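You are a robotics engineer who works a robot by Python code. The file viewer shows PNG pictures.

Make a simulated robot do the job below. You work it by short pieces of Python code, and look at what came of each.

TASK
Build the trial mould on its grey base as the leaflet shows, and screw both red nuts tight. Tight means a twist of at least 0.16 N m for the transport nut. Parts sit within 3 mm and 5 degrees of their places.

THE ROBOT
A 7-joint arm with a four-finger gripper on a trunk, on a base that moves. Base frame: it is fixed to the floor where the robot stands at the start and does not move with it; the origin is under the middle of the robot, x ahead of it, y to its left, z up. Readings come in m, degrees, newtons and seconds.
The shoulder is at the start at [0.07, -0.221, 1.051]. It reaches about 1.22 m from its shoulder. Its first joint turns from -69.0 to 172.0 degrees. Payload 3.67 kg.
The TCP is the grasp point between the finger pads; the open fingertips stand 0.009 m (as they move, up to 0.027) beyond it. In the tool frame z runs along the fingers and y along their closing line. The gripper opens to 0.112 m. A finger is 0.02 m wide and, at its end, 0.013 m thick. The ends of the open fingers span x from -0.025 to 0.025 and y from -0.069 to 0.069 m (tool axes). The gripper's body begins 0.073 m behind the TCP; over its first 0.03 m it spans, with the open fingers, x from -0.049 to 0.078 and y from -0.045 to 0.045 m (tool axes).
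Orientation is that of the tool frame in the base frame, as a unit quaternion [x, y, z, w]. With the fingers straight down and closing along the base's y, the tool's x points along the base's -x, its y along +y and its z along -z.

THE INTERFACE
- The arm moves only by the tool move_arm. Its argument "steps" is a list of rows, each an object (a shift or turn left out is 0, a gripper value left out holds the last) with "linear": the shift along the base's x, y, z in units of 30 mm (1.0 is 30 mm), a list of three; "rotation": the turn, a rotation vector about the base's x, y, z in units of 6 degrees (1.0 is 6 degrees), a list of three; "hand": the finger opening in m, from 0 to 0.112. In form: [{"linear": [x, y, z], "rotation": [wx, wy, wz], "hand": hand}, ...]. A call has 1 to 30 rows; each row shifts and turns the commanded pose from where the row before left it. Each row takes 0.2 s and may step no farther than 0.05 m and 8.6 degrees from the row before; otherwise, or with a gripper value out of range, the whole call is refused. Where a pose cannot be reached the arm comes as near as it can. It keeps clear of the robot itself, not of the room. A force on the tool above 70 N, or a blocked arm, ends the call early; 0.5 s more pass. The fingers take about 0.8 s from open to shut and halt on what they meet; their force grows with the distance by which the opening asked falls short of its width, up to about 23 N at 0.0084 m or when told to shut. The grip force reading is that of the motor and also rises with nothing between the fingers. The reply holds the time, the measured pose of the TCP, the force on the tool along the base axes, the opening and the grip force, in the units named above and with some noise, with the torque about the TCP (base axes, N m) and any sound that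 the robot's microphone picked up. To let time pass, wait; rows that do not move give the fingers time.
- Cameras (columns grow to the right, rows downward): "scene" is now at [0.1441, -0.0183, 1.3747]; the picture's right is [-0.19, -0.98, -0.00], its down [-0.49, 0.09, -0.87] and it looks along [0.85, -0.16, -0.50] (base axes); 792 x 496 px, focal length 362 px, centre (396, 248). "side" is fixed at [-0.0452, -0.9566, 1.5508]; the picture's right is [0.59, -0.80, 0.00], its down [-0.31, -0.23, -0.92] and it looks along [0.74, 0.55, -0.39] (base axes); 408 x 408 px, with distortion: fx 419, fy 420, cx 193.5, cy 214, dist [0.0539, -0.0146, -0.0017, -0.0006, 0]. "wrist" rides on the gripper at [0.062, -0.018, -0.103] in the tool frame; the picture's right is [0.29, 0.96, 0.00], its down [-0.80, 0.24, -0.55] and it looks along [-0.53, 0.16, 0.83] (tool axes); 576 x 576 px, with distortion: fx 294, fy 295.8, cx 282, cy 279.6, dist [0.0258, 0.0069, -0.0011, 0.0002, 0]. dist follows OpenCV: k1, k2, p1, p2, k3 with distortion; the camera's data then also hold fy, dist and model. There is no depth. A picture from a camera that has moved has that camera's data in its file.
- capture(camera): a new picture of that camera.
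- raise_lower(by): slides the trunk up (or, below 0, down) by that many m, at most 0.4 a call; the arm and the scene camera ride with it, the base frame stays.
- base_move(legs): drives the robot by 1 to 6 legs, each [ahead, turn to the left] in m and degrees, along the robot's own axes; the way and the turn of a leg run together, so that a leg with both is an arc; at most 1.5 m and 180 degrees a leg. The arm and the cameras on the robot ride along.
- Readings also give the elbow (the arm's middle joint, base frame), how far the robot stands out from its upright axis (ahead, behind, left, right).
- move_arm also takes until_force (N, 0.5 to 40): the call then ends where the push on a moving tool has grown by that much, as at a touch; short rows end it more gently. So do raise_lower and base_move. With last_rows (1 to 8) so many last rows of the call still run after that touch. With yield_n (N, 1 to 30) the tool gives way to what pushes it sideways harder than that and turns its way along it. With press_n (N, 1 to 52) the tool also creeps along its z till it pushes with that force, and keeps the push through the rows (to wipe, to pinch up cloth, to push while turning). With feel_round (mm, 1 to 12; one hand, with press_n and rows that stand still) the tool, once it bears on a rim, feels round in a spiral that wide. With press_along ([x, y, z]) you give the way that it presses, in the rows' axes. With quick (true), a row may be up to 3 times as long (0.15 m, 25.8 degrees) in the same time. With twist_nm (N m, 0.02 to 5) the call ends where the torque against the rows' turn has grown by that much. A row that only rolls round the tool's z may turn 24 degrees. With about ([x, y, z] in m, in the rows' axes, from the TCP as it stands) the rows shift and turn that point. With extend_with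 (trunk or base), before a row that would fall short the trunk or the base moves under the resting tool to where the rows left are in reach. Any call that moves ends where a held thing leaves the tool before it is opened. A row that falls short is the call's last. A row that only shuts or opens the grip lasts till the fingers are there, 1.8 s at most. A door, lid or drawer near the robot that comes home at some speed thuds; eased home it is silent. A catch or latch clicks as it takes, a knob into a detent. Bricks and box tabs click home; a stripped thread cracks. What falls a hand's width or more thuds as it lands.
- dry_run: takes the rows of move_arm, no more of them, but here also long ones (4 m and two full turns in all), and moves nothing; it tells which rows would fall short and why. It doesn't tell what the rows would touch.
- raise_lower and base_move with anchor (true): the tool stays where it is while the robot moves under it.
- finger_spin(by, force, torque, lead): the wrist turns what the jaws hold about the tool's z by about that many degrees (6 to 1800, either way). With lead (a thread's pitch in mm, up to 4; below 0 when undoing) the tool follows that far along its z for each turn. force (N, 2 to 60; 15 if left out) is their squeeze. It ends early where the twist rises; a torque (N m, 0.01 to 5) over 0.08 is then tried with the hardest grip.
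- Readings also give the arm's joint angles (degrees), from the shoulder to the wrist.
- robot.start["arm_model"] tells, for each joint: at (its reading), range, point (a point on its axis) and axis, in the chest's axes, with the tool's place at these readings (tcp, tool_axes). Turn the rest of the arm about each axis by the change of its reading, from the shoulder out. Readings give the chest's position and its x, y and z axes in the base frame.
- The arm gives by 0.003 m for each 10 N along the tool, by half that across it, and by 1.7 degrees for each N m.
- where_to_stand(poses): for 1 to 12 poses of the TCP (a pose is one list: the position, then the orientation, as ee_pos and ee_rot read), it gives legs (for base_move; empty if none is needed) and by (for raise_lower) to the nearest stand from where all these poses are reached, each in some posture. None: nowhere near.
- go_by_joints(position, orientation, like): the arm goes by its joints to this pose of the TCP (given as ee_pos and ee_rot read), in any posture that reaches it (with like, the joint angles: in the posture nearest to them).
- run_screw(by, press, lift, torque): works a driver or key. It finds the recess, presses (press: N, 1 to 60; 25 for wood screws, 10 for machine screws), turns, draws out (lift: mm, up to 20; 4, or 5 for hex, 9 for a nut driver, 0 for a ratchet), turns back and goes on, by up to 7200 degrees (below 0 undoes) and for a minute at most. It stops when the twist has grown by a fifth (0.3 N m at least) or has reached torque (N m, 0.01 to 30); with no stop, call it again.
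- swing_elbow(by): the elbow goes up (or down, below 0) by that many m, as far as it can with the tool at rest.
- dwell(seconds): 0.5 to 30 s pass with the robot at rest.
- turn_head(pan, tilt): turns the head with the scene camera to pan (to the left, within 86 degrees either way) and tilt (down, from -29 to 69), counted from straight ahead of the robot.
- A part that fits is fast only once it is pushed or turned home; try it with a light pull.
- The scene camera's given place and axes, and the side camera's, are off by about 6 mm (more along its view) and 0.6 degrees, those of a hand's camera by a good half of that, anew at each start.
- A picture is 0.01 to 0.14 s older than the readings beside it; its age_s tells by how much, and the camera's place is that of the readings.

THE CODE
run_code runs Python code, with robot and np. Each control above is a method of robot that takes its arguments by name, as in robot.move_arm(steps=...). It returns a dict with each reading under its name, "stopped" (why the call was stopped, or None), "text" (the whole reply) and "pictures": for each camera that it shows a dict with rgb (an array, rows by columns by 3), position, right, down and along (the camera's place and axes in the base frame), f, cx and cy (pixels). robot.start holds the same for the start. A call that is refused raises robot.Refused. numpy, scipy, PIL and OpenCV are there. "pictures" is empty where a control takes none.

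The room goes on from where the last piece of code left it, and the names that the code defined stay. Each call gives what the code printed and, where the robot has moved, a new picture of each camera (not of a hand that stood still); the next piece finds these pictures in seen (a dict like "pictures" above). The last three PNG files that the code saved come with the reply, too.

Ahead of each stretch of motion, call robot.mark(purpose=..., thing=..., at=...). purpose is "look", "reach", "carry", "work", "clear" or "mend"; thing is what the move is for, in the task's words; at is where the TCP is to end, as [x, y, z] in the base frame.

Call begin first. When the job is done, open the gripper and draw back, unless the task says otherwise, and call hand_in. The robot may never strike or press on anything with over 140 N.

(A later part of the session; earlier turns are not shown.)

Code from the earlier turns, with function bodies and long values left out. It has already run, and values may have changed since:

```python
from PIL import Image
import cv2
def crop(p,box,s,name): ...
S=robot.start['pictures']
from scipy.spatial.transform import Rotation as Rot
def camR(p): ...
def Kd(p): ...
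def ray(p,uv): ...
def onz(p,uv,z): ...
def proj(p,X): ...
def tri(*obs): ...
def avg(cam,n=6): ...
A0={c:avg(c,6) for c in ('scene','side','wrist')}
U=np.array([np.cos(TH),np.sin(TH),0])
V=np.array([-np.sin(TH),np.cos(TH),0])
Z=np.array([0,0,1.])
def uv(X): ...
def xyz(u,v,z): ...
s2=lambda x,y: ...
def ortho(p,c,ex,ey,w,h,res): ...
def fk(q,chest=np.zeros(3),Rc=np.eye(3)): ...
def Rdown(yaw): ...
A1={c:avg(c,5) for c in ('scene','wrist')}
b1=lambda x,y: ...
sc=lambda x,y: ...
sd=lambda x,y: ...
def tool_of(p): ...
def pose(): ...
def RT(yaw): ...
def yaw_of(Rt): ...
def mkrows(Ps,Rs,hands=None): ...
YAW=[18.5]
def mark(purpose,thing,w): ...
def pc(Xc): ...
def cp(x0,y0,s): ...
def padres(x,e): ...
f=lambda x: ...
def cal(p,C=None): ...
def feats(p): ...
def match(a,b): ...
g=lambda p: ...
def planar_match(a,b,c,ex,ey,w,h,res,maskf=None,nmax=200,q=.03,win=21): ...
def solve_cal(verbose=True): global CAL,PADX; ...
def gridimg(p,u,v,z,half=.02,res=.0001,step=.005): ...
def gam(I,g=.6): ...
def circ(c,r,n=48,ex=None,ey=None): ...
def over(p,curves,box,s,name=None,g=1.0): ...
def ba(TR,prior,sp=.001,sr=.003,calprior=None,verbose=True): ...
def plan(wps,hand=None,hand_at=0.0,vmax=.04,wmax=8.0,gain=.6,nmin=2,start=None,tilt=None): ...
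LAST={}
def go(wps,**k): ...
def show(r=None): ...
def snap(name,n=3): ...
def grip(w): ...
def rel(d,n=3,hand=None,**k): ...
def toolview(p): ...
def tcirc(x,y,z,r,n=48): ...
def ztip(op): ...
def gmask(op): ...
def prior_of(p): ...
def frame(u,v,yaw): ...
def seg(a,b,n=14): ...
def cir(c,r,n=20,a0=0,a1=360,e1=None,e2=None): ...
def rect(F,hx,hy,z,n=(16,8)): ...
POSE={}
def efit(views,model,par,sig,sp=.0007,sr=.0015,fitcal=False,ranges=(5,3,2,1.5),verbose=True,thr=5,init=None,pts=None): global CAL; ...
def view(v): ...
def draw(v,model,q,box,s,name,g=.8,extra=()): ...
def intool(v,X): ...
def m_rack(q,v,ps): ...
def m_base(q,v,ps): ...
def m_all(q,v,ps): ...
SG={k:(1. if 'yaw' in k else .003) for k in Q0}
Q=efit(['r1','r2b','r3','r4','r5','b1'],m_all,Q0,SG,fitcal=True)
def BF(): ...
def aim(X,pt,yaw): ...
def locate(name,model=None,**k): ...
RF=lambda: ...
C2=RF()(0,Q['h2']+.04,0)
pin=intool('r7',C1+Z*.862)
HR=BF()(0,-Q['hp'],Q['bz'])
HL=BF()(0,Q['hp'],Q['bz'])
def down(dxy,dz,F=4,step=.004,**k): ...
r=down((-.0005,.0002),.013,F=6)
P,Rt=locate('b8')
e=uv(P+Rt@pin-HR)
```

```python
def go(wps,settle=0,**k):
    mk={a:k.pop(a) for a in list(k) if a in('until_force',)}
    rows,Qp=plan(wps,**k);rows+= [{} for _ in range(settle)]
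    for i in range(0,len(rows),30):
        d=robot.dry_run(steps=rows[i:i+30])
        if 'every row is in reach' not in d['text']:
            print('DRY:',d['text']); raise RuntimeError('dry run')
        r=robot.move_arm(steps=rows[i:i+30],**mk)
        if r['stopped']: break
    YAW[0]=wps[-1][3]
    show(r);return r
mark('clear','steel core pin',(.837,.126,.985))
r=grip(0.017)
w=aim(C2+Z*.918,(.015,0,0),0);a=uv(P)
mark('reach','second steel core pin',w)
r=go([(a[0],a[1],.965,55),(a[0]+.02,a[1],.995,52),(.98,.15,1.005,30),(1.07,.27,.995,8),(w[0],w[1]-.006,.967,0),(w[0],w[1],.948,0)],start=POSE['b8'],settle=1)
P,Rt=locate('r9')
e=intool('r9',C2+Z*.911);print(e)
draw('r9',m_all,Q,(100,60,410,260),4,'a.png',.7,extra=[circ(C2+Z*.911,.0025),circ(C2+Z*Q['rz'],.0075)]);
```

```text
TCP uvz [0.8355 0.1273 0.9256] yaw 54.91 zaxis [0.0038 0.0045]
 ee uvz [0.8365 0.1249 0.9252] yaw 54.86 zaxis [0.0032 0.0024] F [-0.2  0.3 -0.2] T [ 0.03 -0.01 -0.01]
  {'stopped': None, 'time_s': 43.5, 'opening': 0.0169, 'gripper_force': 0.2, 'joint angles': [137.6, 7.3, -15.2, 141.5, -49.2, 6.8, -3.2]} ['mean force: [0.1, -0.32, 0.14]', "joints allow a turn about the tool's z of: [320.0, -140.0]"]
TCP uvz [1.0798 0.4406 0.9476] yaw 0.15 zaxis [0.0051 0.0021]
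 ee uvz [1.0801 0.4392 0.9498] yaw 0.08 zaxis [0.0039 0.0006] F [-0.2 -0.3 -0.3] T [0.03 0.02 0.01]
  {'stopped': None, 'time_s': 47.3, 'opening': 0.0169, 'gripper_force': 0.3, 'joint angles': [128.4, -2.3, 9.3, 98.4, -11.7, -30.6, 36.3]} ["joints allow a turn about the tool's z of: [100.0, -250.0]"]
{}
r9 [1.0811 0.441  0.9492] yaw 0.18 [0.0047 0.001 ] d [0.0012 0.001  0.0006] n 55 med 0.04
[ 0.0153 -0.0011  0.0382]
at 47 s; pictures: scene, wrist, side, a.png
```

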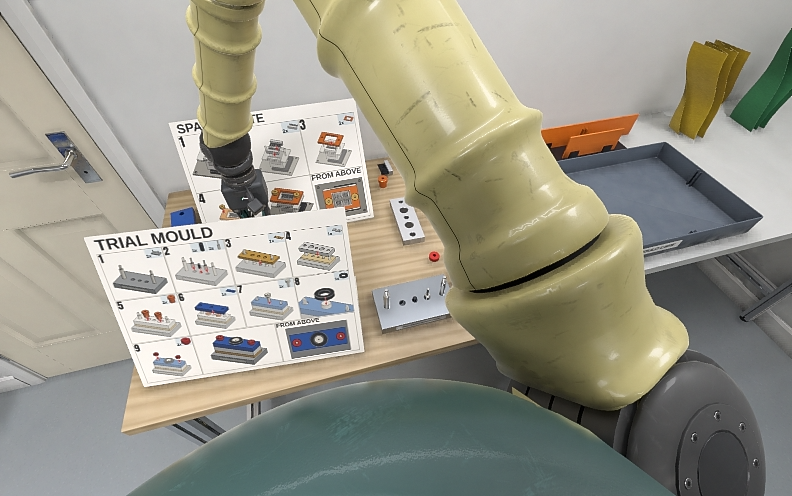

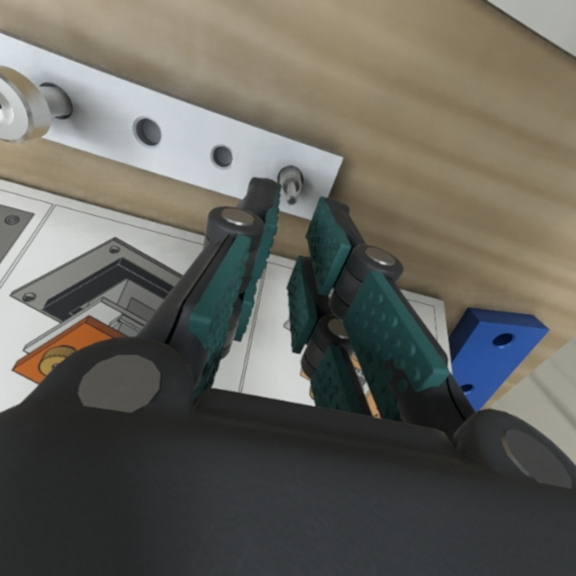

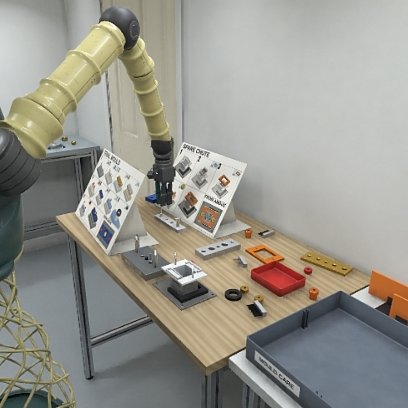

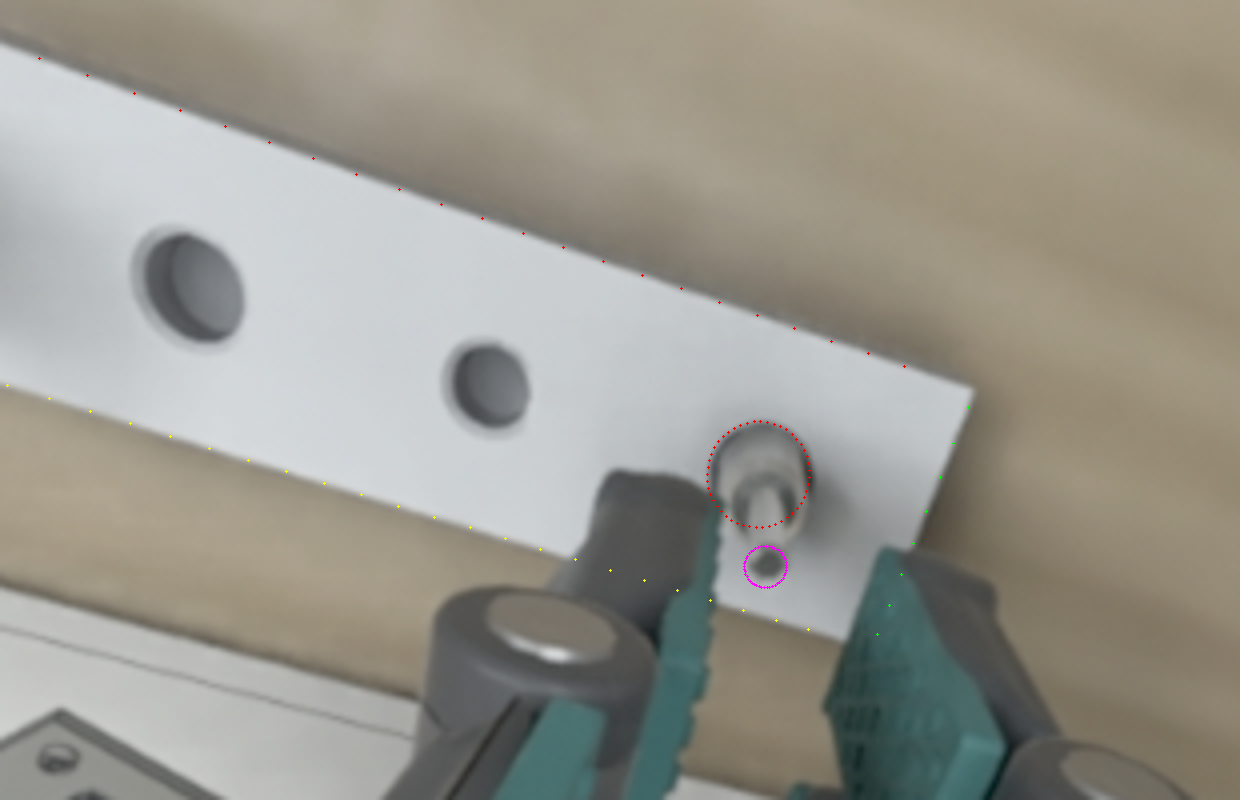

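```python
r=rel((-.0005,-.0008,-.0307),4)
r=grip(0.0)
P,Rt=locate('r10');pin=intool('r10',C2+Z*.862);print('pin bottom in tool',pin,intool('r10',C2+Z*.911))
assert .002<r['opening']<.007
pin[1]=0.0001
w=aim(HL+Z*.006,pin,-55);a=uv(P);print(w)
mark('carry','second steel core pin',(w[0],w[1],.924))
r=go([(a[0],a[1],.95,0),(a[0],a[1]-.03,.985,0),(1.07,.26,1.0,-10),(.985,.16,1.01,-30),(w[0]+.02,w[1],1.0,-52),(w[0],w[1],.975,-55),w],start=POSE['r10'],settle=3)
P,Rt=locate('b9');print('pin tip - hole',uv(P+Rt@pin-HL))
draw('b9',m_all,Q,(200,100,400,290),5,'a.png',extra=[circ(HL,.0074),circ(P+Rt@pin,.006)]);
```

```text
TCP uvz [1.0797 0.4402 0.9184] yaw 0.08 zaxis [0.0059 0.0027]
 ee uvz [1.0784 0.4391 0.9192] yaw 0.08 zaxis [0.0039 0.0006] F [ 0.5 -0.2 -0.7] T [-0.03  0.03 -0.01]
  {'stopped': None, 'time_s': 49.0, 'opening': 0.0169, 'gripper_force': 0.0, 'joint angles': [125.7, -2.8, 8.7, 97.8, -11.7, -28.3, 36.3]} ["joints allow a turn about the tool's z of: [100.0, -250.0]"]
TCP uvz [1.0803 0.4399 0.9188] yaw 0.07 zaxis [0.0057 0.0028]
 ee uvz [1.079  0.4389 0.9196] yaw 0.08 zaxis [0.0036 0.0026] F [-0.2 -1.1  0.5] T [-0.03 -0.02  0.  ]
  {'stopped': None, 'time_s': 50.5, 'opening': 0.0054, 'gripper_force': 20.9, 'joint angles': [125.7, -2.8, 8.7, 97.7, -11.7, -28.4, 36.3]} ['mean force: [-0.13, 0.01, -0.23]', "joints allow a turn about the tool's z of: [100.0, -250.0]"]
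{}
r10 [1.0799 0.4396 0.9183] yaw 0.20 [0.0046 0.0024] d [ 0.0002  0.0002 -0.0009] n 45 med 0.04
pin bottom in tool [0.0142 0.0002 0.0562] [0.014  0.0003 0.0072]
(np.float64(0.8365588462513803), np.float64(0.15802855016862558), np.float64(0.9429166591176612), -55)
TCP uvz [0.8348 0.1552 0.9428] yaw -55.07 zaxis [-0.0015 -0.0015]
 ee uvz [0.8359 0.1561 0.9437] yaw -54.99 zaxis [-0.0019  0.0006] F [-0.1 -0.3  0.1] T [0.01 0.   0.  ]
  {'stopped': None, 'time_s': 54.4, 'opening': 0.0054, 'gripper_force': 21.0, 'joint angles': [141.1, 8.5, -10.1, 141.9, 6.6, 1.5, 54.0]} ['mean force: [0.35, 0.3, -0.79]', "joints allow a turn about the tool's z of: [200.0, -270.0]"]
{}
b9 [0.8357 0.1573 0.9431] yaw -55.04 [-0.002   0.0031] d [ 0.0004  0.0017 -0.0001] n 63 med 0.11
pin tip - hole [-0.001  -0.0005  0.0062]
at 54 s; pictures: scene, wrist, side, a.png
```

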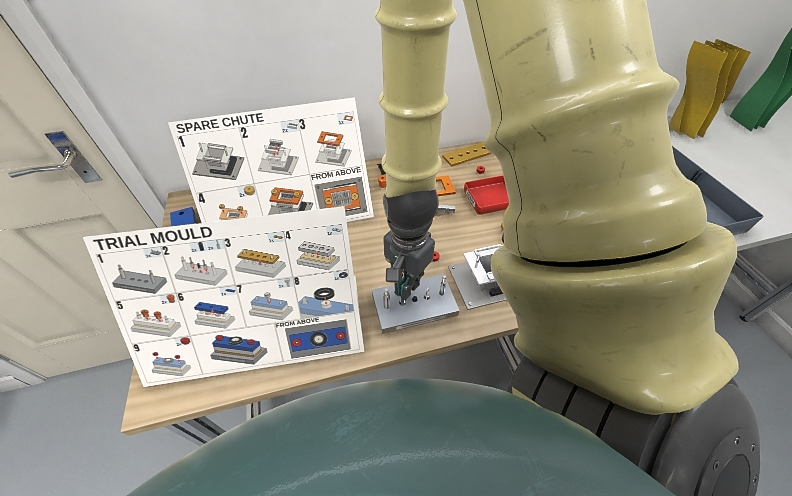

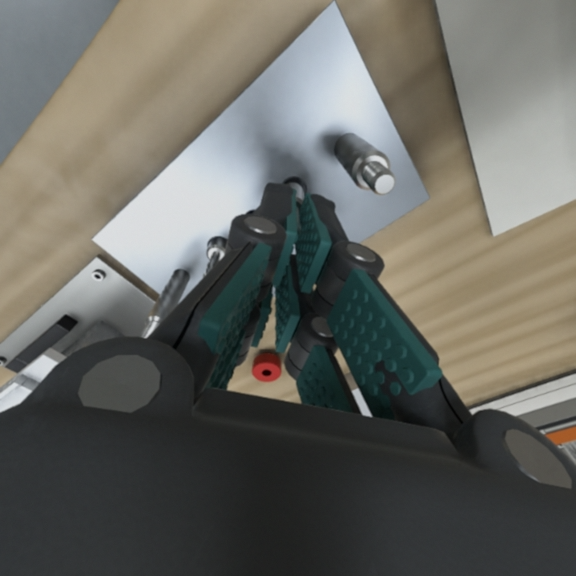

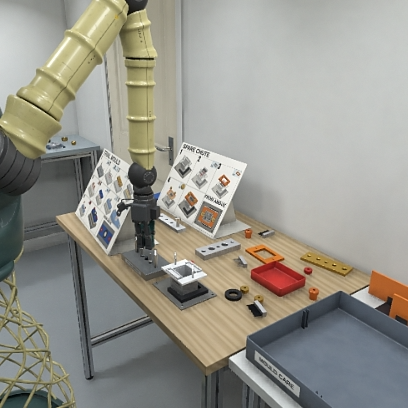

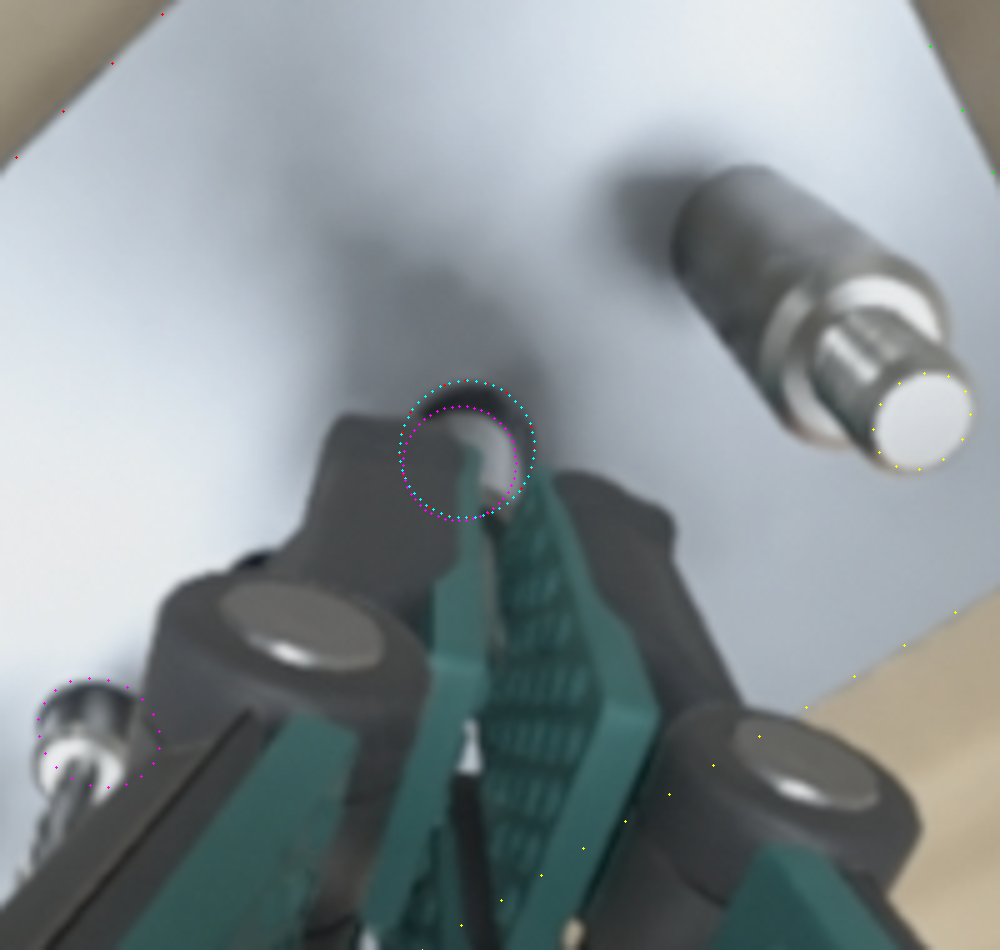

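```python
r=down((.0007,.0004),.0062+.0155,F=7)
P,Rt=locate('b10');e=uv(P+Rt@pin-HL);print('err',e)
# refine the mount and base with all views so far
def m_base(q,v,ps):
    F=frame(q['bu'],q['bv'],q['byaw']);cu=rect(F,q['bw'],q['bl'],q['bz'],(24,14))
    if v in('b1','b2','b3','b4'): cu+=[cir(F(0,s*q['hp'],q['bz']),q['hr']) for s in(-1,1)]
    if v=='b1': cu.append(cir(F(0,0,q['bz']),q['hr0']))
    cu+=[cir(F(0,s*q['pp'],q['pz']),q['sr'],16) for s in(-1,1)]
    return cu
Q=efit(['r1','r2b','r3','r5','r6','r7','r8','r9','r10','b1','b2','b3','b4','b5','b6b','b7','b8','b9','b10'],m_all,Q,SG,fitcal=True,ranges=(2,1.5))
```

```text
TCP uvz [0.8372 0.1566 0.9242] yaw -54.98 zaxis [-0.0012  0.0009]
 ee uvz [0.8379 0.1568 0.9233] yaw -54.99 zaxis [-0.0013  0.0025] F [-1.7  0.4  0.9] T [ 0.02  0.03 -0.02]
  {'stopped': "stopped in row 6: the force on the tool changed by as much as was asked; the commanded pose now lies on the row's line, as far along as the tool got", 'time_s': 56.4, 'opening': 0.0054, 'gripper_force': 20.8, 'joint angles': [138.0, 9.3, -9.4, 141.0, 6.7, 3.6, 53.8]} ["joints allow a turn about the tool's z of: [200.0, -230.0]"]
{}
b10 [0.837  0.1581 0.9226] yaw -54.98 [-0.0023  0.0044] d [-0.0006  0.0014 -0.0011] n 54 med 0.09
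err [ 0.0003  0.0003 -0.0142]
CAL [-3.64 -0.81  3.07 -2.05  4.36  1.91  9.04 26.81  0.51] [0.18 0.15 0.55 0.56 0.82 1.57 0.47 0.58 0.14]
{'ru': (1.06466, 0.00035), 'rv': (0.37642, 0.00026), 'ryaw': (-0.48134, 0.09417), 'rw': (0.01997, 9e-05), 'rl': (0.08847, 0.00039), 'rz': (0.87287, 0.00096), 'h2': (0.02319, 0.00015), 'rh': (0.00561, 7e-05), 'bu': (0.82764, 0.00025), 'bv': (0.14131, 0.00024), 'byaw': (-0.77478, 0.09451), 'bw': (0.04967, 0.00014), 'bl': (0.08465, 0.00023), 'bz': (0.88253, 0.00068), 'hp': (0.02791, 8e-05), 'hr': (0.00737, 3e-05), 'hr0': (0.00632, 5e-05), 'pp': (0.06183, 0.00017), 'pz': (0.94654, 0.00061), 'sr': (0.00303, 1e-05)}
r1 [1.0697 0.4027 1.0602] yaw -0.04 [-0.0008 -0.0026] d [-0.0001  0.0003 -0.0001] n 73 med 0.05
r2b [1.0758 0.3998 0.9553] yaw -0.05 [-0.0026  0.0074] d [0.0002 0.0002 0.0006] n 52 med 0.07
r3 [1.0802 0.3998 0.9016] yaw -0.01 [-0.0006 -0.0054] d [-0.001  -0.0012  0.0005] n 46 med 0.07
r5 [1.0805 0.3993 0.9607] yaw -0.04 [-0.0018 -0.0058] d [-0.0003  0.      0.0001] n 72 med 0.07
r6 [1.0802 0.3594 0.9479] yaw -0.07 [0.0017 0.0029] d [ 0.0002 -0.     -0.0003] n 53 med 0.06
r7 [1.0802 0.359  0.9191] yaw -0.04 [-0.0017  0.0043] d [ 0.0002 -0.0003 -0.0008] n 49 med 0.05
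r8 [1.0796 0.3602 0.9792] yaw -0.06 [0.0011 0.0036] d [ 0.      0.0005 -0.0005] n 58 med 0.05
r9 [1.0808 0.4406 0.9495] yaw 0.13 [0.0049 0.001 ] d [0.0009 0.0007 0.0008] n 55 med 0.05
r10 [1.0796 0.4393 0.9188] yaw 0.16 [0.0046 0.0025] d [-0.0001 -0.0001 -0.0004] n 45 med 0.04
b1 [0.8439 0.1465 0.9898] yaw -0.02 [ 0.0019 -0.0056] d [-0.     -0.0003  0.0003] n 141 med 0.11
b2 [0.8426 0.1411 0.925 ] yaw -0.05 [0.0005 0.0029] d [0.0002 0.     0.    ] n 84 med 0.12
b3 [0.8427 0.1414 0.9098] yaw -0.05 [0.0004 0.0025] d [-0.0003  0.0004  0.0001] n 79 med 0.16
b4 [0.8429 0.1421 0.9855] yaw -0.06 [0.0022 0.0042] d [ 0.0008  0.0004 -0.0008] n 123 med 0.14
b5 [0.836  0.124  0.9488] yaw 54.81 [ 0.0024 -0.0025] d [ 0.     -0.0008  0.0001] n 54 med 0.09
b6b [0.8371 0.1277 0.9425] yaw 54.82 [ 0.0021 -0.0034] d [ 0.0003 -0.0001 -0.0004] n 55 med 0.07
b7 [0.8366 0.1258 0.9364] yaw 54.83 [ 0.002  -0.0024] d [-0.0002 -0.0008 -0.0002] n 54 med 0.05
b8 [0.8364 0.1261 0.9247] yaw 54.85 [ 0.0011 -0.0033] d [-0.0001 -0.0004  0.0004] n 54 med 0.08
b9 [0.8355 0.1565 0.9439] yaw -55.01 [0.0004 0.0018] d [0.0002 0.0009 0.0006] n 61 med 0.11
b10 [0.8368 0.1574 0.9234] yaw -54.96 [-0.0004  0.0034] d [-0.0008  0.0007 -0.0004] n 57 med 0.09
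at 56 s; pictures: scene, wrist, side
```

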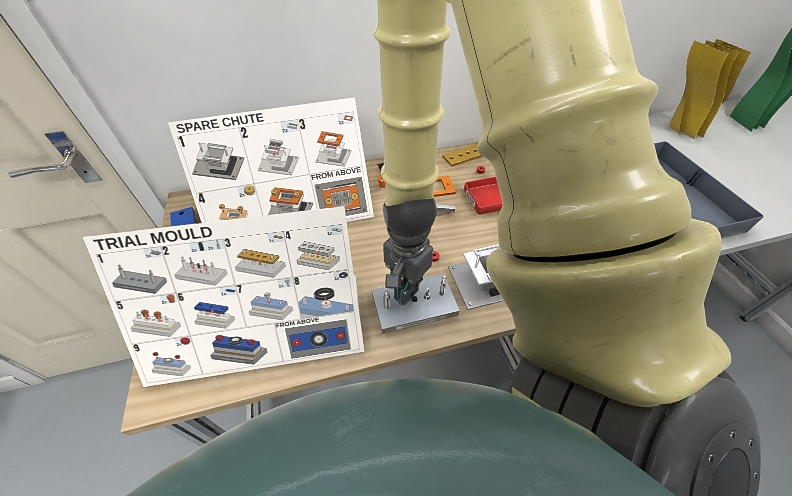

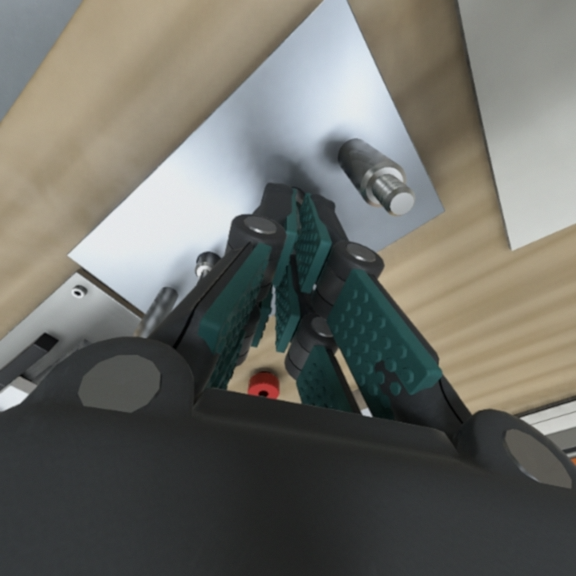

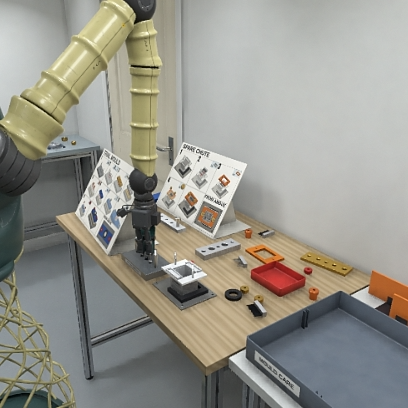

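```python
crop(S['scene'],(60,290,560,420),2.8,'a.png')
SCc=avg('scene',4)
Image.fromarray(np.vstack([ortho(p,xyz(1.29,-.19,.874),-V,-U,800,400,.0004) for p in (SCc,A1['scene'],A0['side'])])).save('b.png')
Image.fromarray(ortho(S['scene'],xyz(1.2,.4,0),-V,-U,1000,500,.002)).save('c.png')
```

```text
at 56 s; pictures: a.png, b.png, c.png
```

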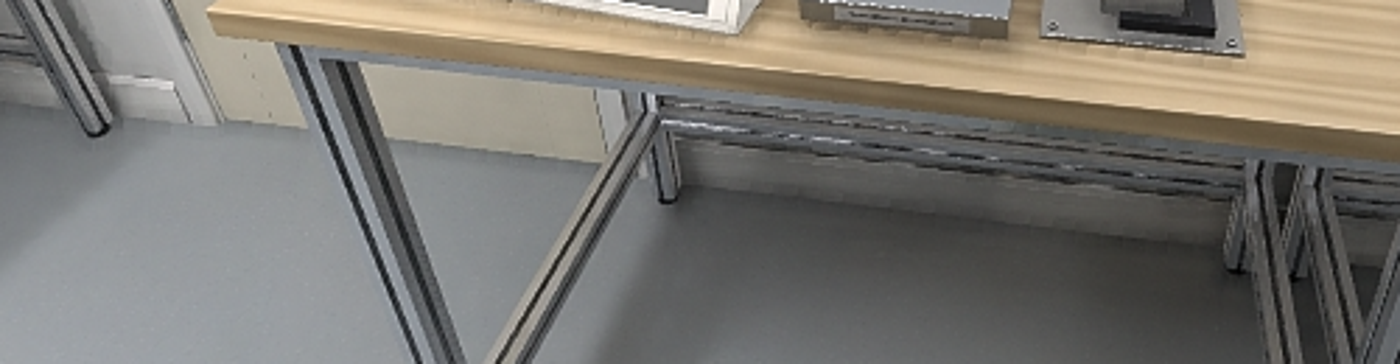

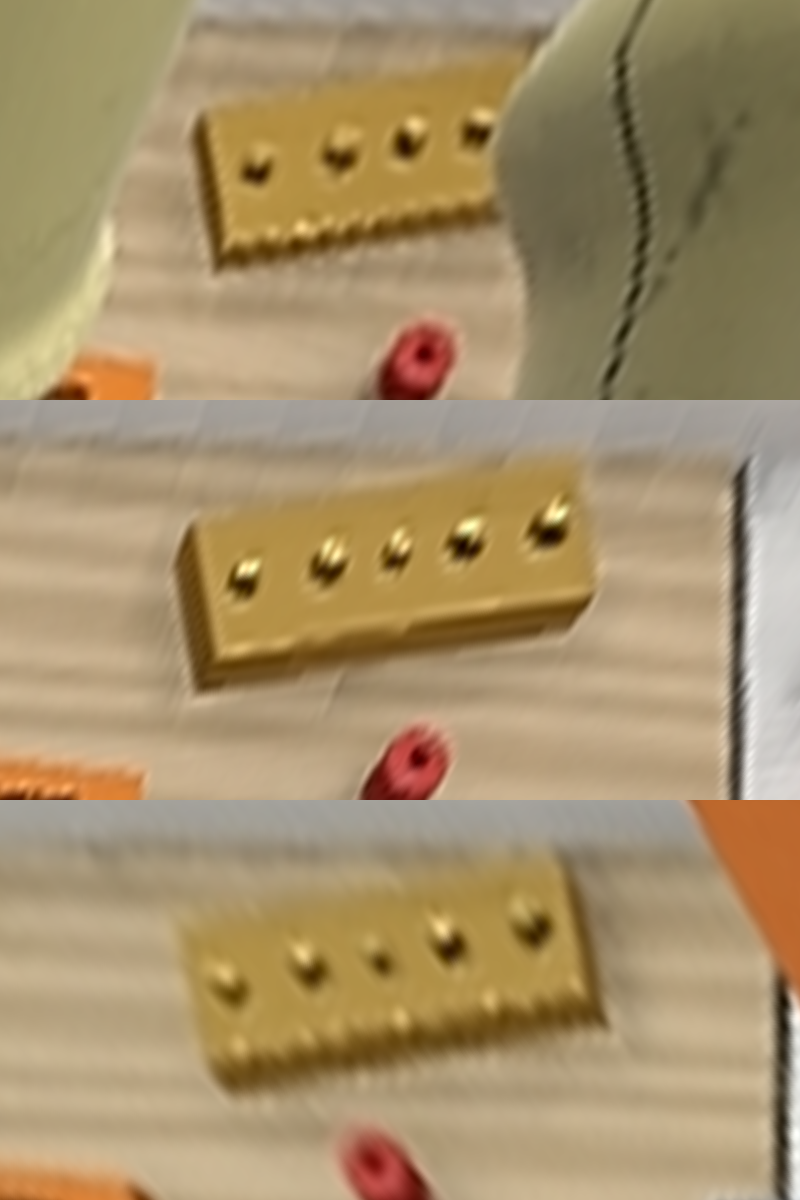

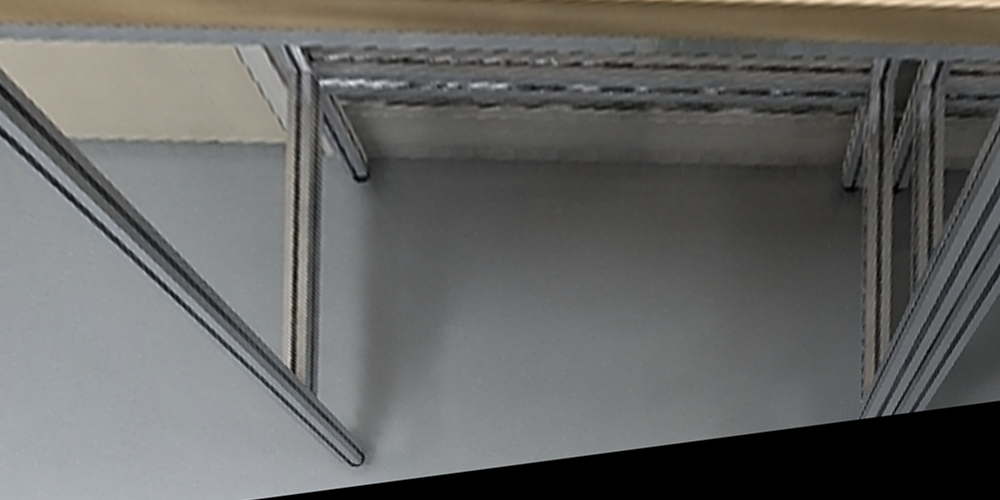

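```python
def silh(p,P,w=600,h=1000,res=.0004):
    d=P+Z*.15-p['position'];d[2]=0;d/=np.linalg.norm(d);ex=np.cross(d,Z)
    I=gam(ortho(p,P+Z*.16,ex,-Z,w,h,res),.7).copy()
    for k in range(-10,11,2):
        for j in range(-4,37,2):
            cv2.drawMarker(I,(int(w/2+k*.01/res),int(h/2-(j*.01-.16)/res)),(255,0,255) if k and j%10 else (0,255,0),cv2.MARKER_CROSS,6,1)
    return I
P0,_=tool_of(A1['wrist'])
SDc=avg('side',4)
Image.fromarray(np.hstack([silh(A1['scene'],P0,500),silh(SCc,POSE['b10'][0],500),silh(SDc,POSE['b10'][0],500)])).save('a.png')
print(uv(A1['scene']['position']),uv(P0))
```

```text
[0.4594 0.3349 1.3746] [0.8607 0.6364 1.1731]
at 56 s; pictures: a.png
```

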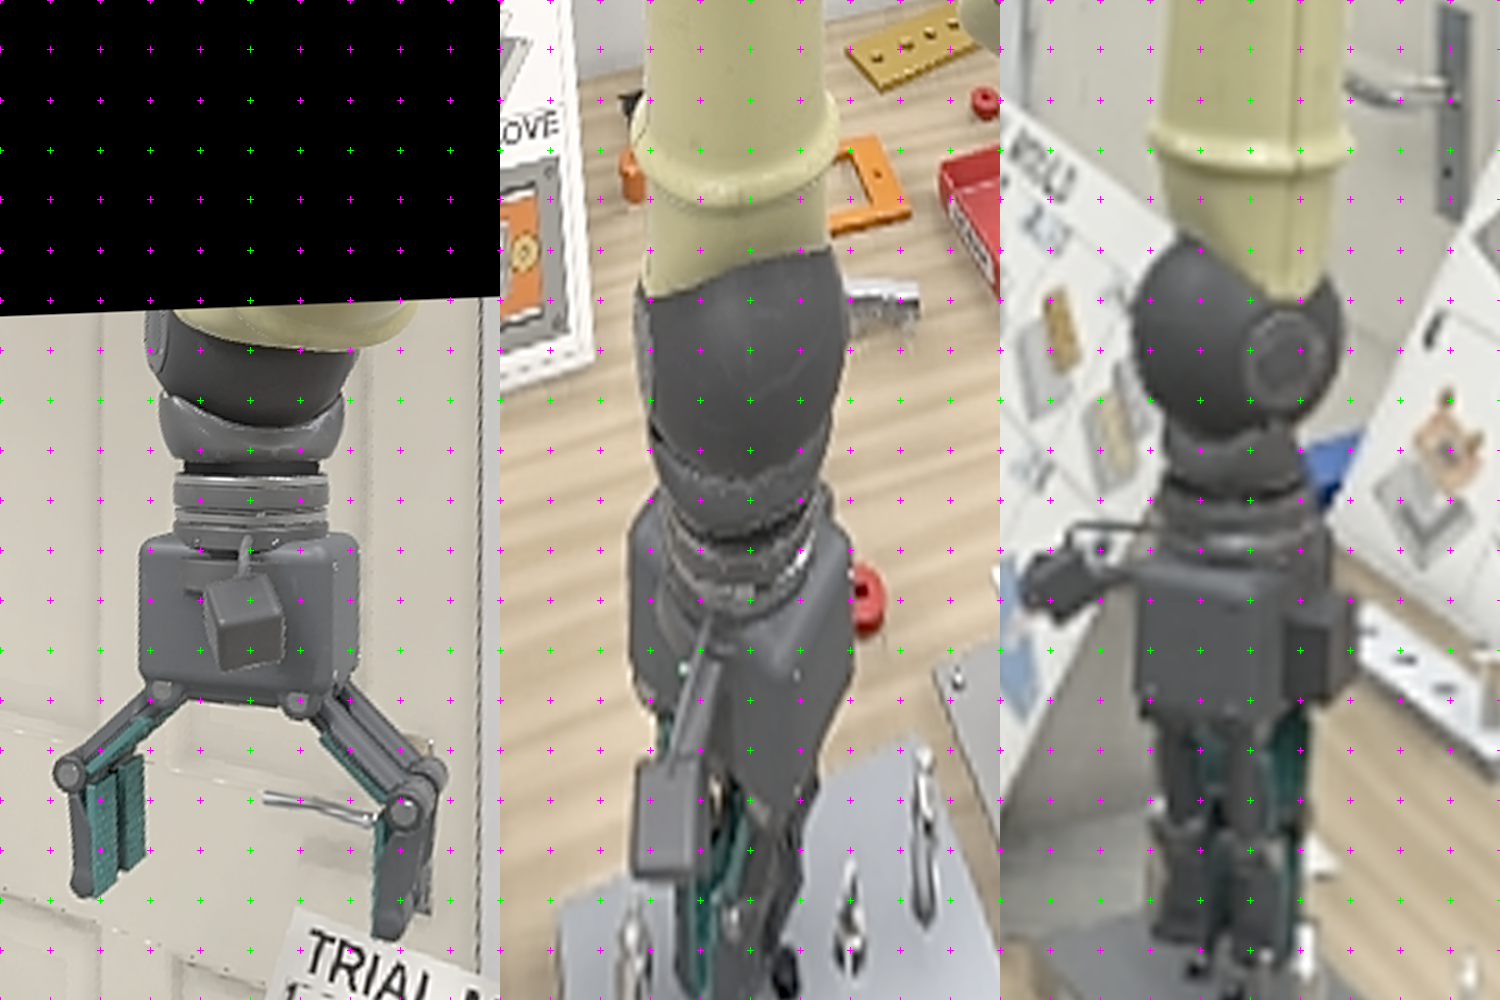

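```python
mark('clear','second steel core pin',(.837,.157,.985))
r=grip(0.017)
a=uv(POSE['b10'][0])
mark('reach','brass plate',(1.31,-.185,.892))
r=go([(a[0],a[1],.965,-55),(a[0]+.03,a[1]-.015,1.005,-57),(1.08,-.02,1.03,-70),(1.28,-.185,.99,-80)],start=POSE['b10'],hand=.064,hand_at=.3,settle=1)
snap('p1')
Image.fromarray(ortho(view('p1'),xyz(1.31,-.19,.8705),-V,-U,1200,800,.0002)).save('a.png')
```

```text
TCP uvz [0.8375 0.1563 0.9239] yaw -54.98 zaxis [-0.0015  0.0012]
 ee uvz [0.8382 0.1564 0.9231] yaw -54.99 zaxis [-0.0013  0.0025] F [-0.3  0.5  0.5] T [ 0.01 -0.04 -0.02]
  {'stopped': None, 'time_s': 56.9, 'opening': 0.0167, 'gripper_force': 0.0, 'joint angles': [138.0, 9.4, -9.5, 140.9, 6.7, 3.6, 53.7]} ['mean force: [-0.25, 0.37, 0.3]', "joints allow a turn about the tool's z of: [200.0, -230.0]"]
TCP uvz [ 1.2782 -0.1865  0.9909] yaw -79.69 zaxis [ 0.0006 -0.0039]
 ee uvz [ 1.2808 -0.1863  0.9907] yaw -79.85 zaxis [-0.001  -0.0017] F [-0.4  0.6  0. ] T [-0.04 -0.   -0.02]
  {'stopped': None, 'time_s': 61.1, 'opening': 0.0643, 'gripper_force': 0.1, 'joint angles': [122.0, 30.4, -25.7, 65.2, 8.9, -52.6, 54.7]} ["joints allow a turn about the tool's z of: [140.0, -260.0]"]
at 61 s; pictures: scene, wrist, side, a.png
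```

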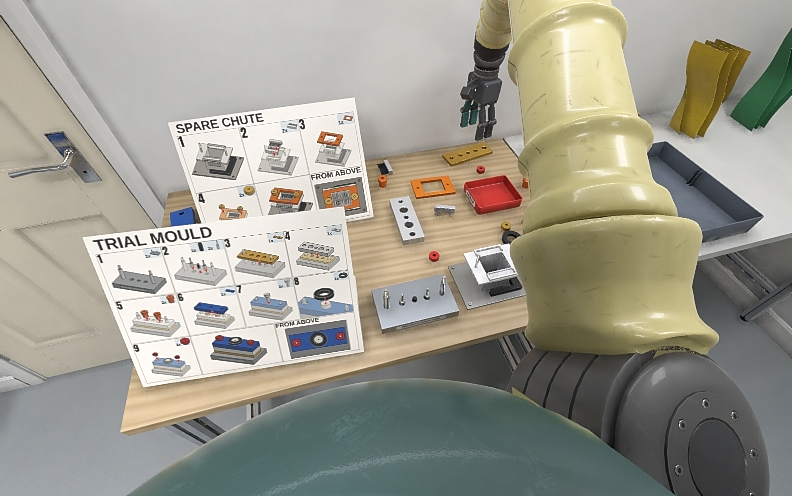

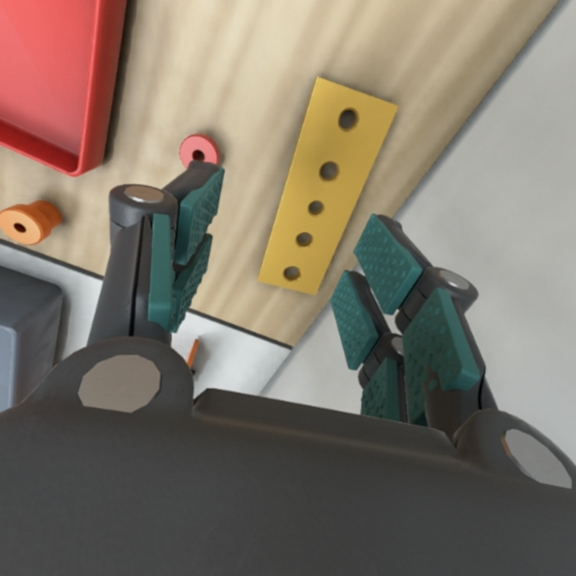

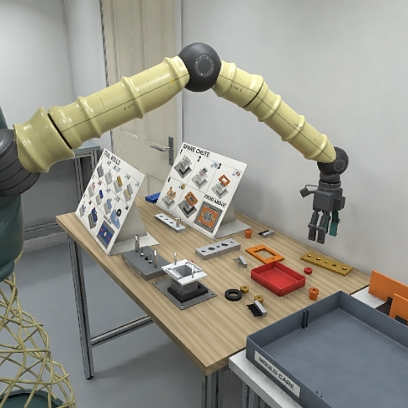

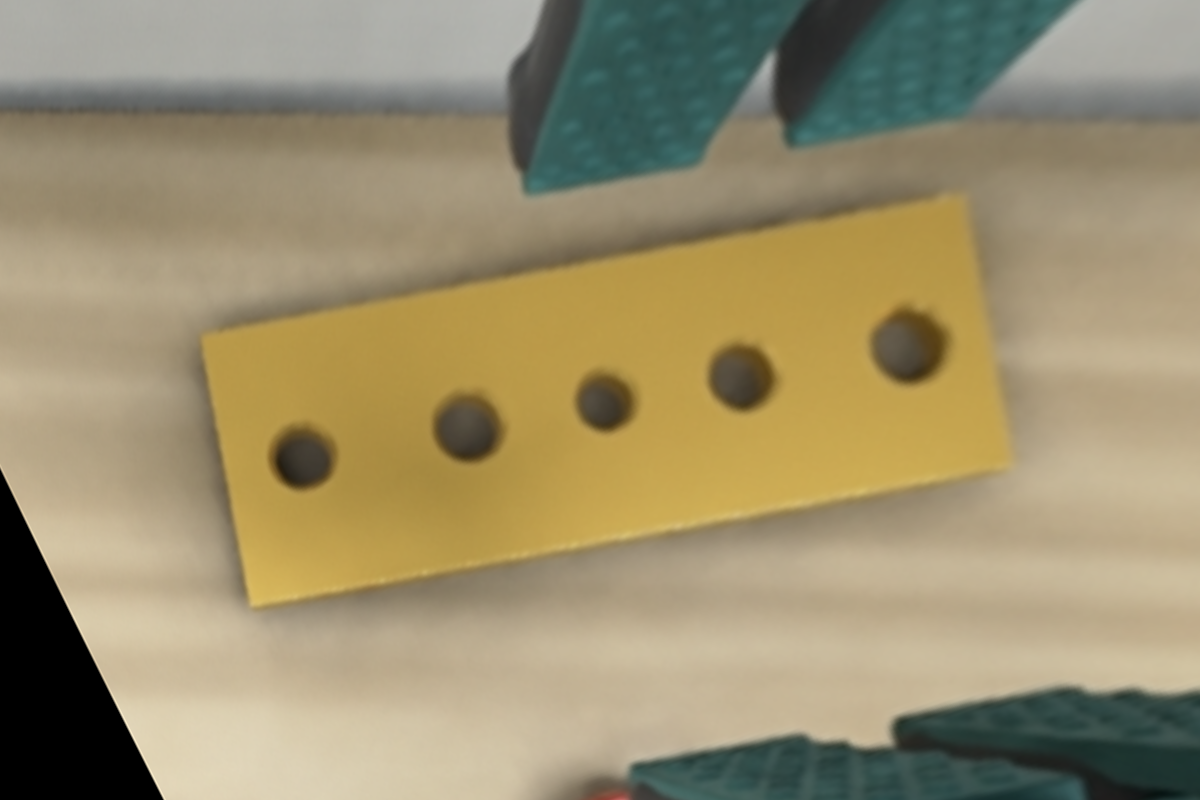

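```python
def plate_curves(F,q,z,holes=True):
    cu=rect(F,q['w'],q['l'],z,(24,10))
    if holes:
        cu+=[cir(F(0,q['pp'],z),q['rA']),cir(F(0,-q['pp'],z),q['rB']),cir(F(0,0,z),q['r0'])]
        if q.get('r1'): cu+=[cir(F(0,s*q['hp'],z),q['r1']) for s in(-1,1)]
    return cu
def m_plate(q,v,ps): return plate_curves(frame(q['u'],q['v'],q['yaw']),q,q['z'])
PB=dict(u=1.3097,v=-.191,yaw=10.4,z=.8705,w=.0277,l=.0775,pp=Q['pp'],hp=Q['hp'],rA=.0065,rB=.0075,r0=.006,r1=.0068)
SP=dict(u=.003,v=.003,yaw=1,z=.003,w=.002,l=.002,rA=.001,rB=.001,r0=.001,r1=.001)
PB=efit(['p1'],m_plate,PB,SP)
w=(PB['u'],PB['v'],.915,PB['yaw']-90)
r=go([(w[0]-.003,w[1],.945,w[3]),w],start=POSE['p1'],vmax=.02,settle=1)
snap('p2');PB=efit(['p1','p2'],m_plate,PB,SP)
draw('p2',m_plate,PB,(150,0,500,400),3,'a.png')
print(intool('p2',xyz(PB['u'],PB['v'],PB['z'])))
```

```text
{'u': (1.30971, 0.00071), 'v': (-0.19071, 0.0007), 'yaw': (10.4306, 0.09621), 'z': (0.87045, 0.00073), 'w': (0.02782, 5e-05), 'l': (0.07713, 0.00011), 'rA': (0.00621, 8e-05), 'rB': (0.00744, 8e-05), 'r0': (0.00576, 7e-05), 'r1': (0.00671, 5e-05)}
p1 [ 1.2795 -0.1864  0.9908] yaw -79.77 [-0.0007 -0.0023] d [-0. -0.  0.] n 164 med 0.17
TCP uvz [ 1.3089 -0.1908  0.9145] yaw -79.70 zaxis [ 0.002  -0.0045]
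 ee uvz [ 1.3102 -0.1888  0.9143] yaw -79.85 zaxis [ 0.0007 -0.0027] F [-0.4 -0.4  0.4] T [0.03 0.01 0.03]
  {'stopped': None, 'time_s': 63.5, 'opening': 0.0643, 'gripper_force': 0.1, 'joint angles': [111.5, 32.4, -21.1, 55.6, 10.7, -53.0, 54.8]} ["joints allow a turn about the tool's z of: [130.0, -250.0]"]
{'u': (1.31026, 0.0005), 'v': (-0.19105, 0.0005), 'yaw': (10.35177, 0.06648), 'z': (0.86887, 0.0005), 'w': (0.028, 3e-05), 'l': (0.07775, 5e-05), 'rA': (0.00705, 3e-05), 'rB': (0.00731, 5e-05), 'r0': (0.00562, 5e-05), 'r1': (0.0065, 3e-05)}
p1 [ 1.2797 -0.1864  0.9906] yaw -79.78 [-0.0007 -0.0009] d [ 0.0002 -0.     -0.0002] n 161 med 0.20
p2 [ 1.3094 -0.1897  0.9147] yaw -79.77 [ 0.0003 -0.0019] d [-0.0002  0.0001  0.0003] n 146 med 0.17
[-0.0014  0.0007  0.0459]
at 64 s; pictures: scene, wrist, side, a.png
```

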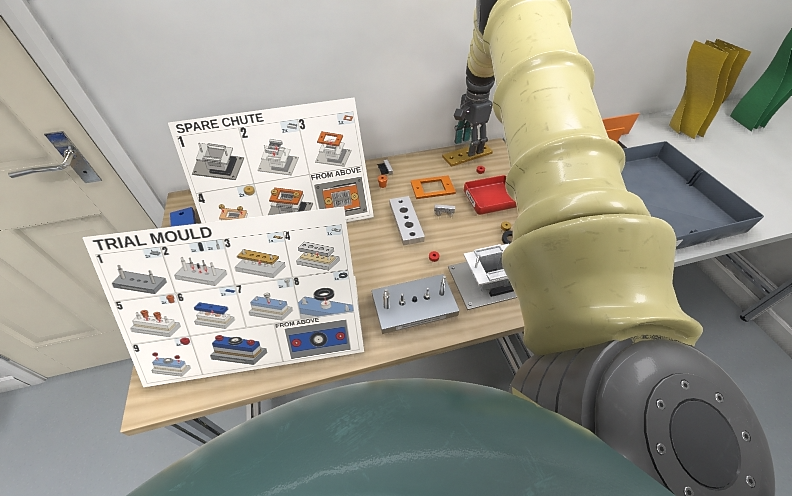

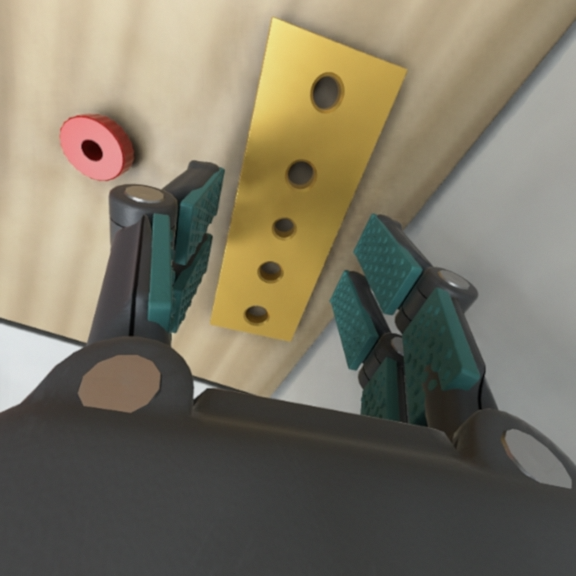

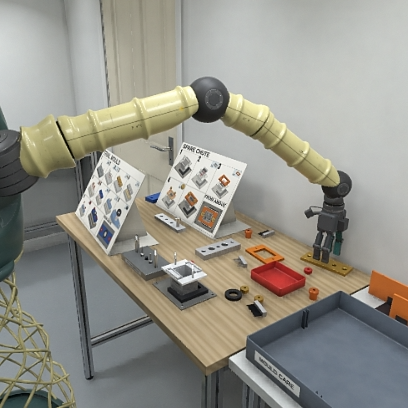

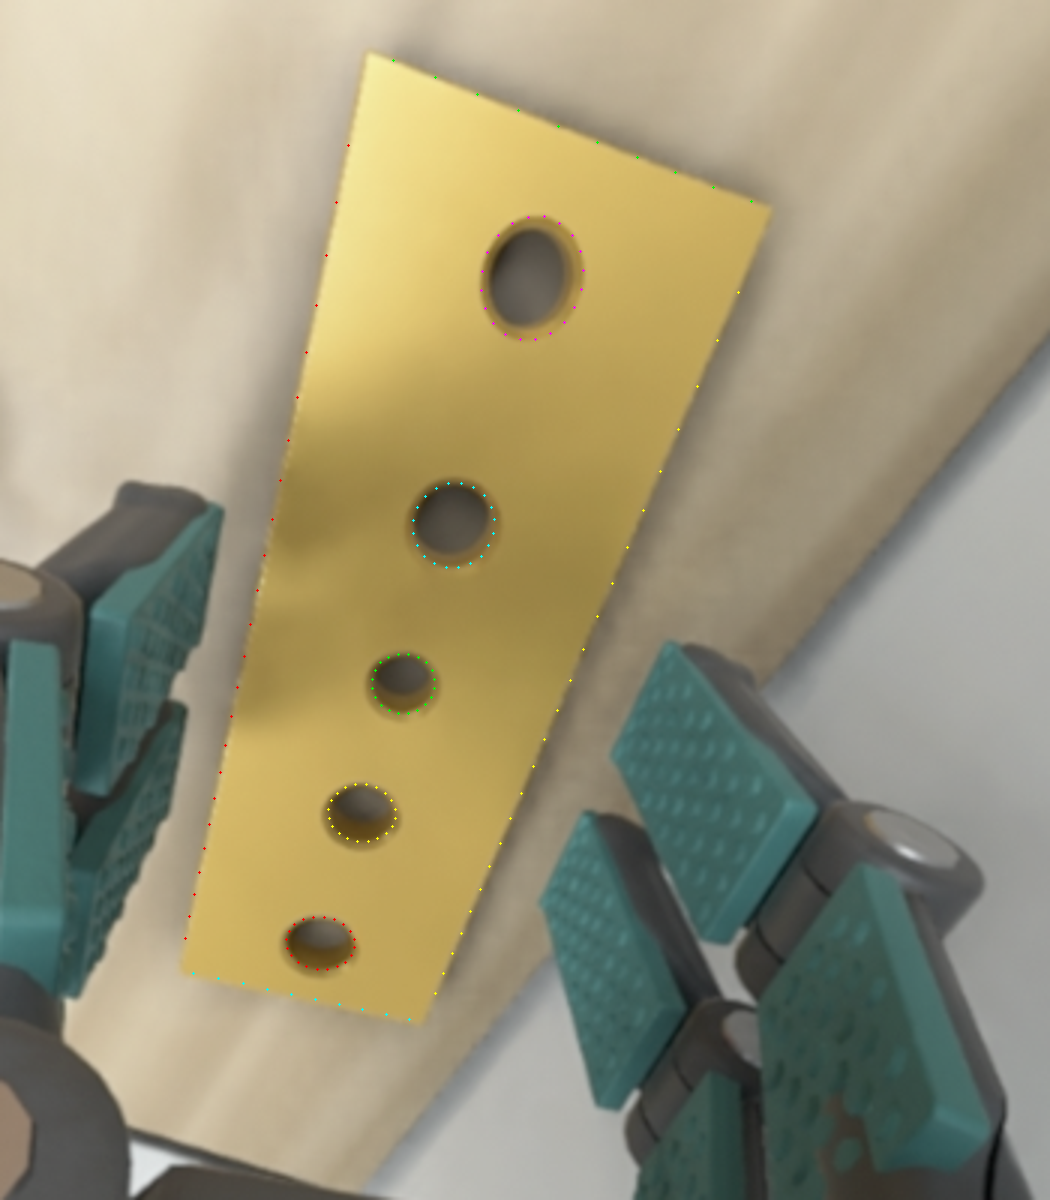

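```python
def m_out(q,v,ps): return plate_curves(frame(q['u'],q['v'],q['yaw']),q,q['z'],False)
Image.fromarray(ortho(view('p2'),xyz(PB['u'],PB['v'],PB['z']),-V,-U,1200,600,.00015)).save('c.png')
P=uv(POSE['p2'][0])
r=down((PB['u']-P[0],PB['v']-P[1]),P[2]-.8898,F=5,step=.006)
snap('p3');efit(['p3'],m_out,PB,{},sp=.001);e=intool('p3',xyz(PB['u'],PB['v'],PB['z']));print(e)
assert r['stopped'] is None and abs(e[1])<.0025
r=grip(0.0);snap('p4')
mark('carry','brass plate',(.828,.141,.91))
r=rel((-.004,0,.035),4);r=robot.dwell(seconds=.5);show(r);snap('p5')
def inhand(q,ps):
    P,Rt=ps;Rl=Rt@Rot.from_rotvec(np.radians([q['rx'],q['ry'],q['rz']])).as_matrix()@np.array([[0,1,0],[1,0,0],[0,0,-1.]])
    c=P+Rt@np.array([q['x'],q['y'],q['zt']]);return c,Rl   # local y = tool x, local z = up, origin top centre
def m_held(q,v,ps):
    c,Rl=inhand(q,ps);return rect(lambda x,y,z:c+Rl@np.array([x,y,z]),q['w'],q['l'],0,(30,14))
H=dict(x=e[0],y=0,zt=e[2],rx=0,ry=0,rz=0,w=PB['w'],l=PB['l']);SH=dict(x=.002,y=.002,zt=.002,rx=1,ry=2,rz=1)
H4=efit(['p4'],m_held,H,SH);H=efit(['p5'],m_held,H,SH)
draw('p5',m_held,H,(130,0,480,420),3,'a.png');
```

```text
TCP uvz [ 1.3098 -0.1904  0.8893] yaw -79.84 zaxis [ 0.0026 -0.004 ]
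 ee uvz [ 1.3113 -0.1911  0.8904] yaw -79.85 zaxis [-0.001  -0.0017] F [ 0.6 -0.3  0.4] T [ 0.01 -0.02  0.02]
  {'stopped': None, 'time_s': 64.9, 'opening': 0.0643, 'gripper_force': 0.1, 'joint angles': [108.9, 32.9, -20.0, 54.2, 11.3, -52.3, 54.7]} ["joints allow a turn about the tool's z of: [130.0, -250.0]"]
{}
p3 [ 1.31   -0.1905  0.8909] yaw -79.81 [ 0.0005 -0.    ] d [-0.0005  0.0003  0.001 ] n 52 med 0.19
[-0.0006  0.0001  0.022 ]
TCP uvz [ 1.3095 -0.1903  0.8895] yaw -79.82 zaxis [ 0.0037 -0.0032]
 ee uvz [ 1.3109 -0.1909  0.8906] yaw -79.85 zaxis [-0.001  -0.0017] F [-1.   1.8  1. ] T [-0.29  0.08 -0.05]
  {'stopped': None, 'time_s': 65.9, 'opening': 0.0562, 'gripper_force': 22.6, 'joint angles': [109.0, 32.9, -20.0, 54.3, 11.3, -52.2, 54.6]} ['mean force: [0.18, 0.4, 0.61]', "joints allow a turn about the tool's z of: [130.0, -250.0]"]
TCP uvz [ 1.3072 -0.192   0.9231] yaw -79.74 zaxis [-0.0007 -0.0004]
 ee uvz [ 1.3078 -0.1926  0.9242] yaw -79.85 zaxis [-0.0017  0.001 ] F [ 0.7 -0.2 -6.9] T [ 0.   -0.01 -0.03]
  {'stopped': None, 'time_s': 67.3, 'opening': 0.0562, 'gripper_force': 23.1, 'joint angles': [112.8, 32.4, -21.7, 56.6, 10.5, -53.2, 54.7]} ["joints allow a turn about the tool's z of: [130.0, -250.0]"]
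TCP uvz [ 1.3059 -0.1911  0.9243] yaw -79.68 zaxis [ 0.0001 -0.0024]
 ee uvz [ 1.3076 -0.1908  0.9254] yaw -79.85 zaxis [-0.001  -0.0017] F [ 0.   0.9 -6.7] T [-0.01 -0.    0.06]
  {'stopped': None, 'time_s': 67.8, 'opening': 0.0562, 'gripper_force': 22.8, 'joint angles': [112.9, 32.3, -21.7, 56.8, 10.5, -53.0, 54.7]} ['mean force: [-0.3, 0.06, -6.79]']
{'x': (-0.00085, 4e-05), 'y': (-4e-05, 5e-05), 'zt': (0.02181, 0.00011), 'rx': (0.04559, 0.36052), 'ry': (-0.51252, 0.08286), 'rz': (0.24467, 0.04098)}
p4 [ 1.3102 -0.1906  0.89  ] yaw -79.84 [ 0.0013 -0.0025] d [0. 0. 0.] n 51 med 0.08
{'x': (-0.00081, 5e-05), 'y': (-4e-05, 6e-05), 'zt': (0.02211, 0.00013), 'rx': (-0.37443, 0.41613), 'ry': (-0.69912, 0.09288), 'rz': (0.32824, 0.04187)}
p5 [ 1.3068 -0.191   0.9249] yaw -79.77 [-0.0005 -0.002 ] d [0. 0. 0.] n 51 med 0.14
at 68 s; pictures: scene, wrist, side, c.png, a.png
```

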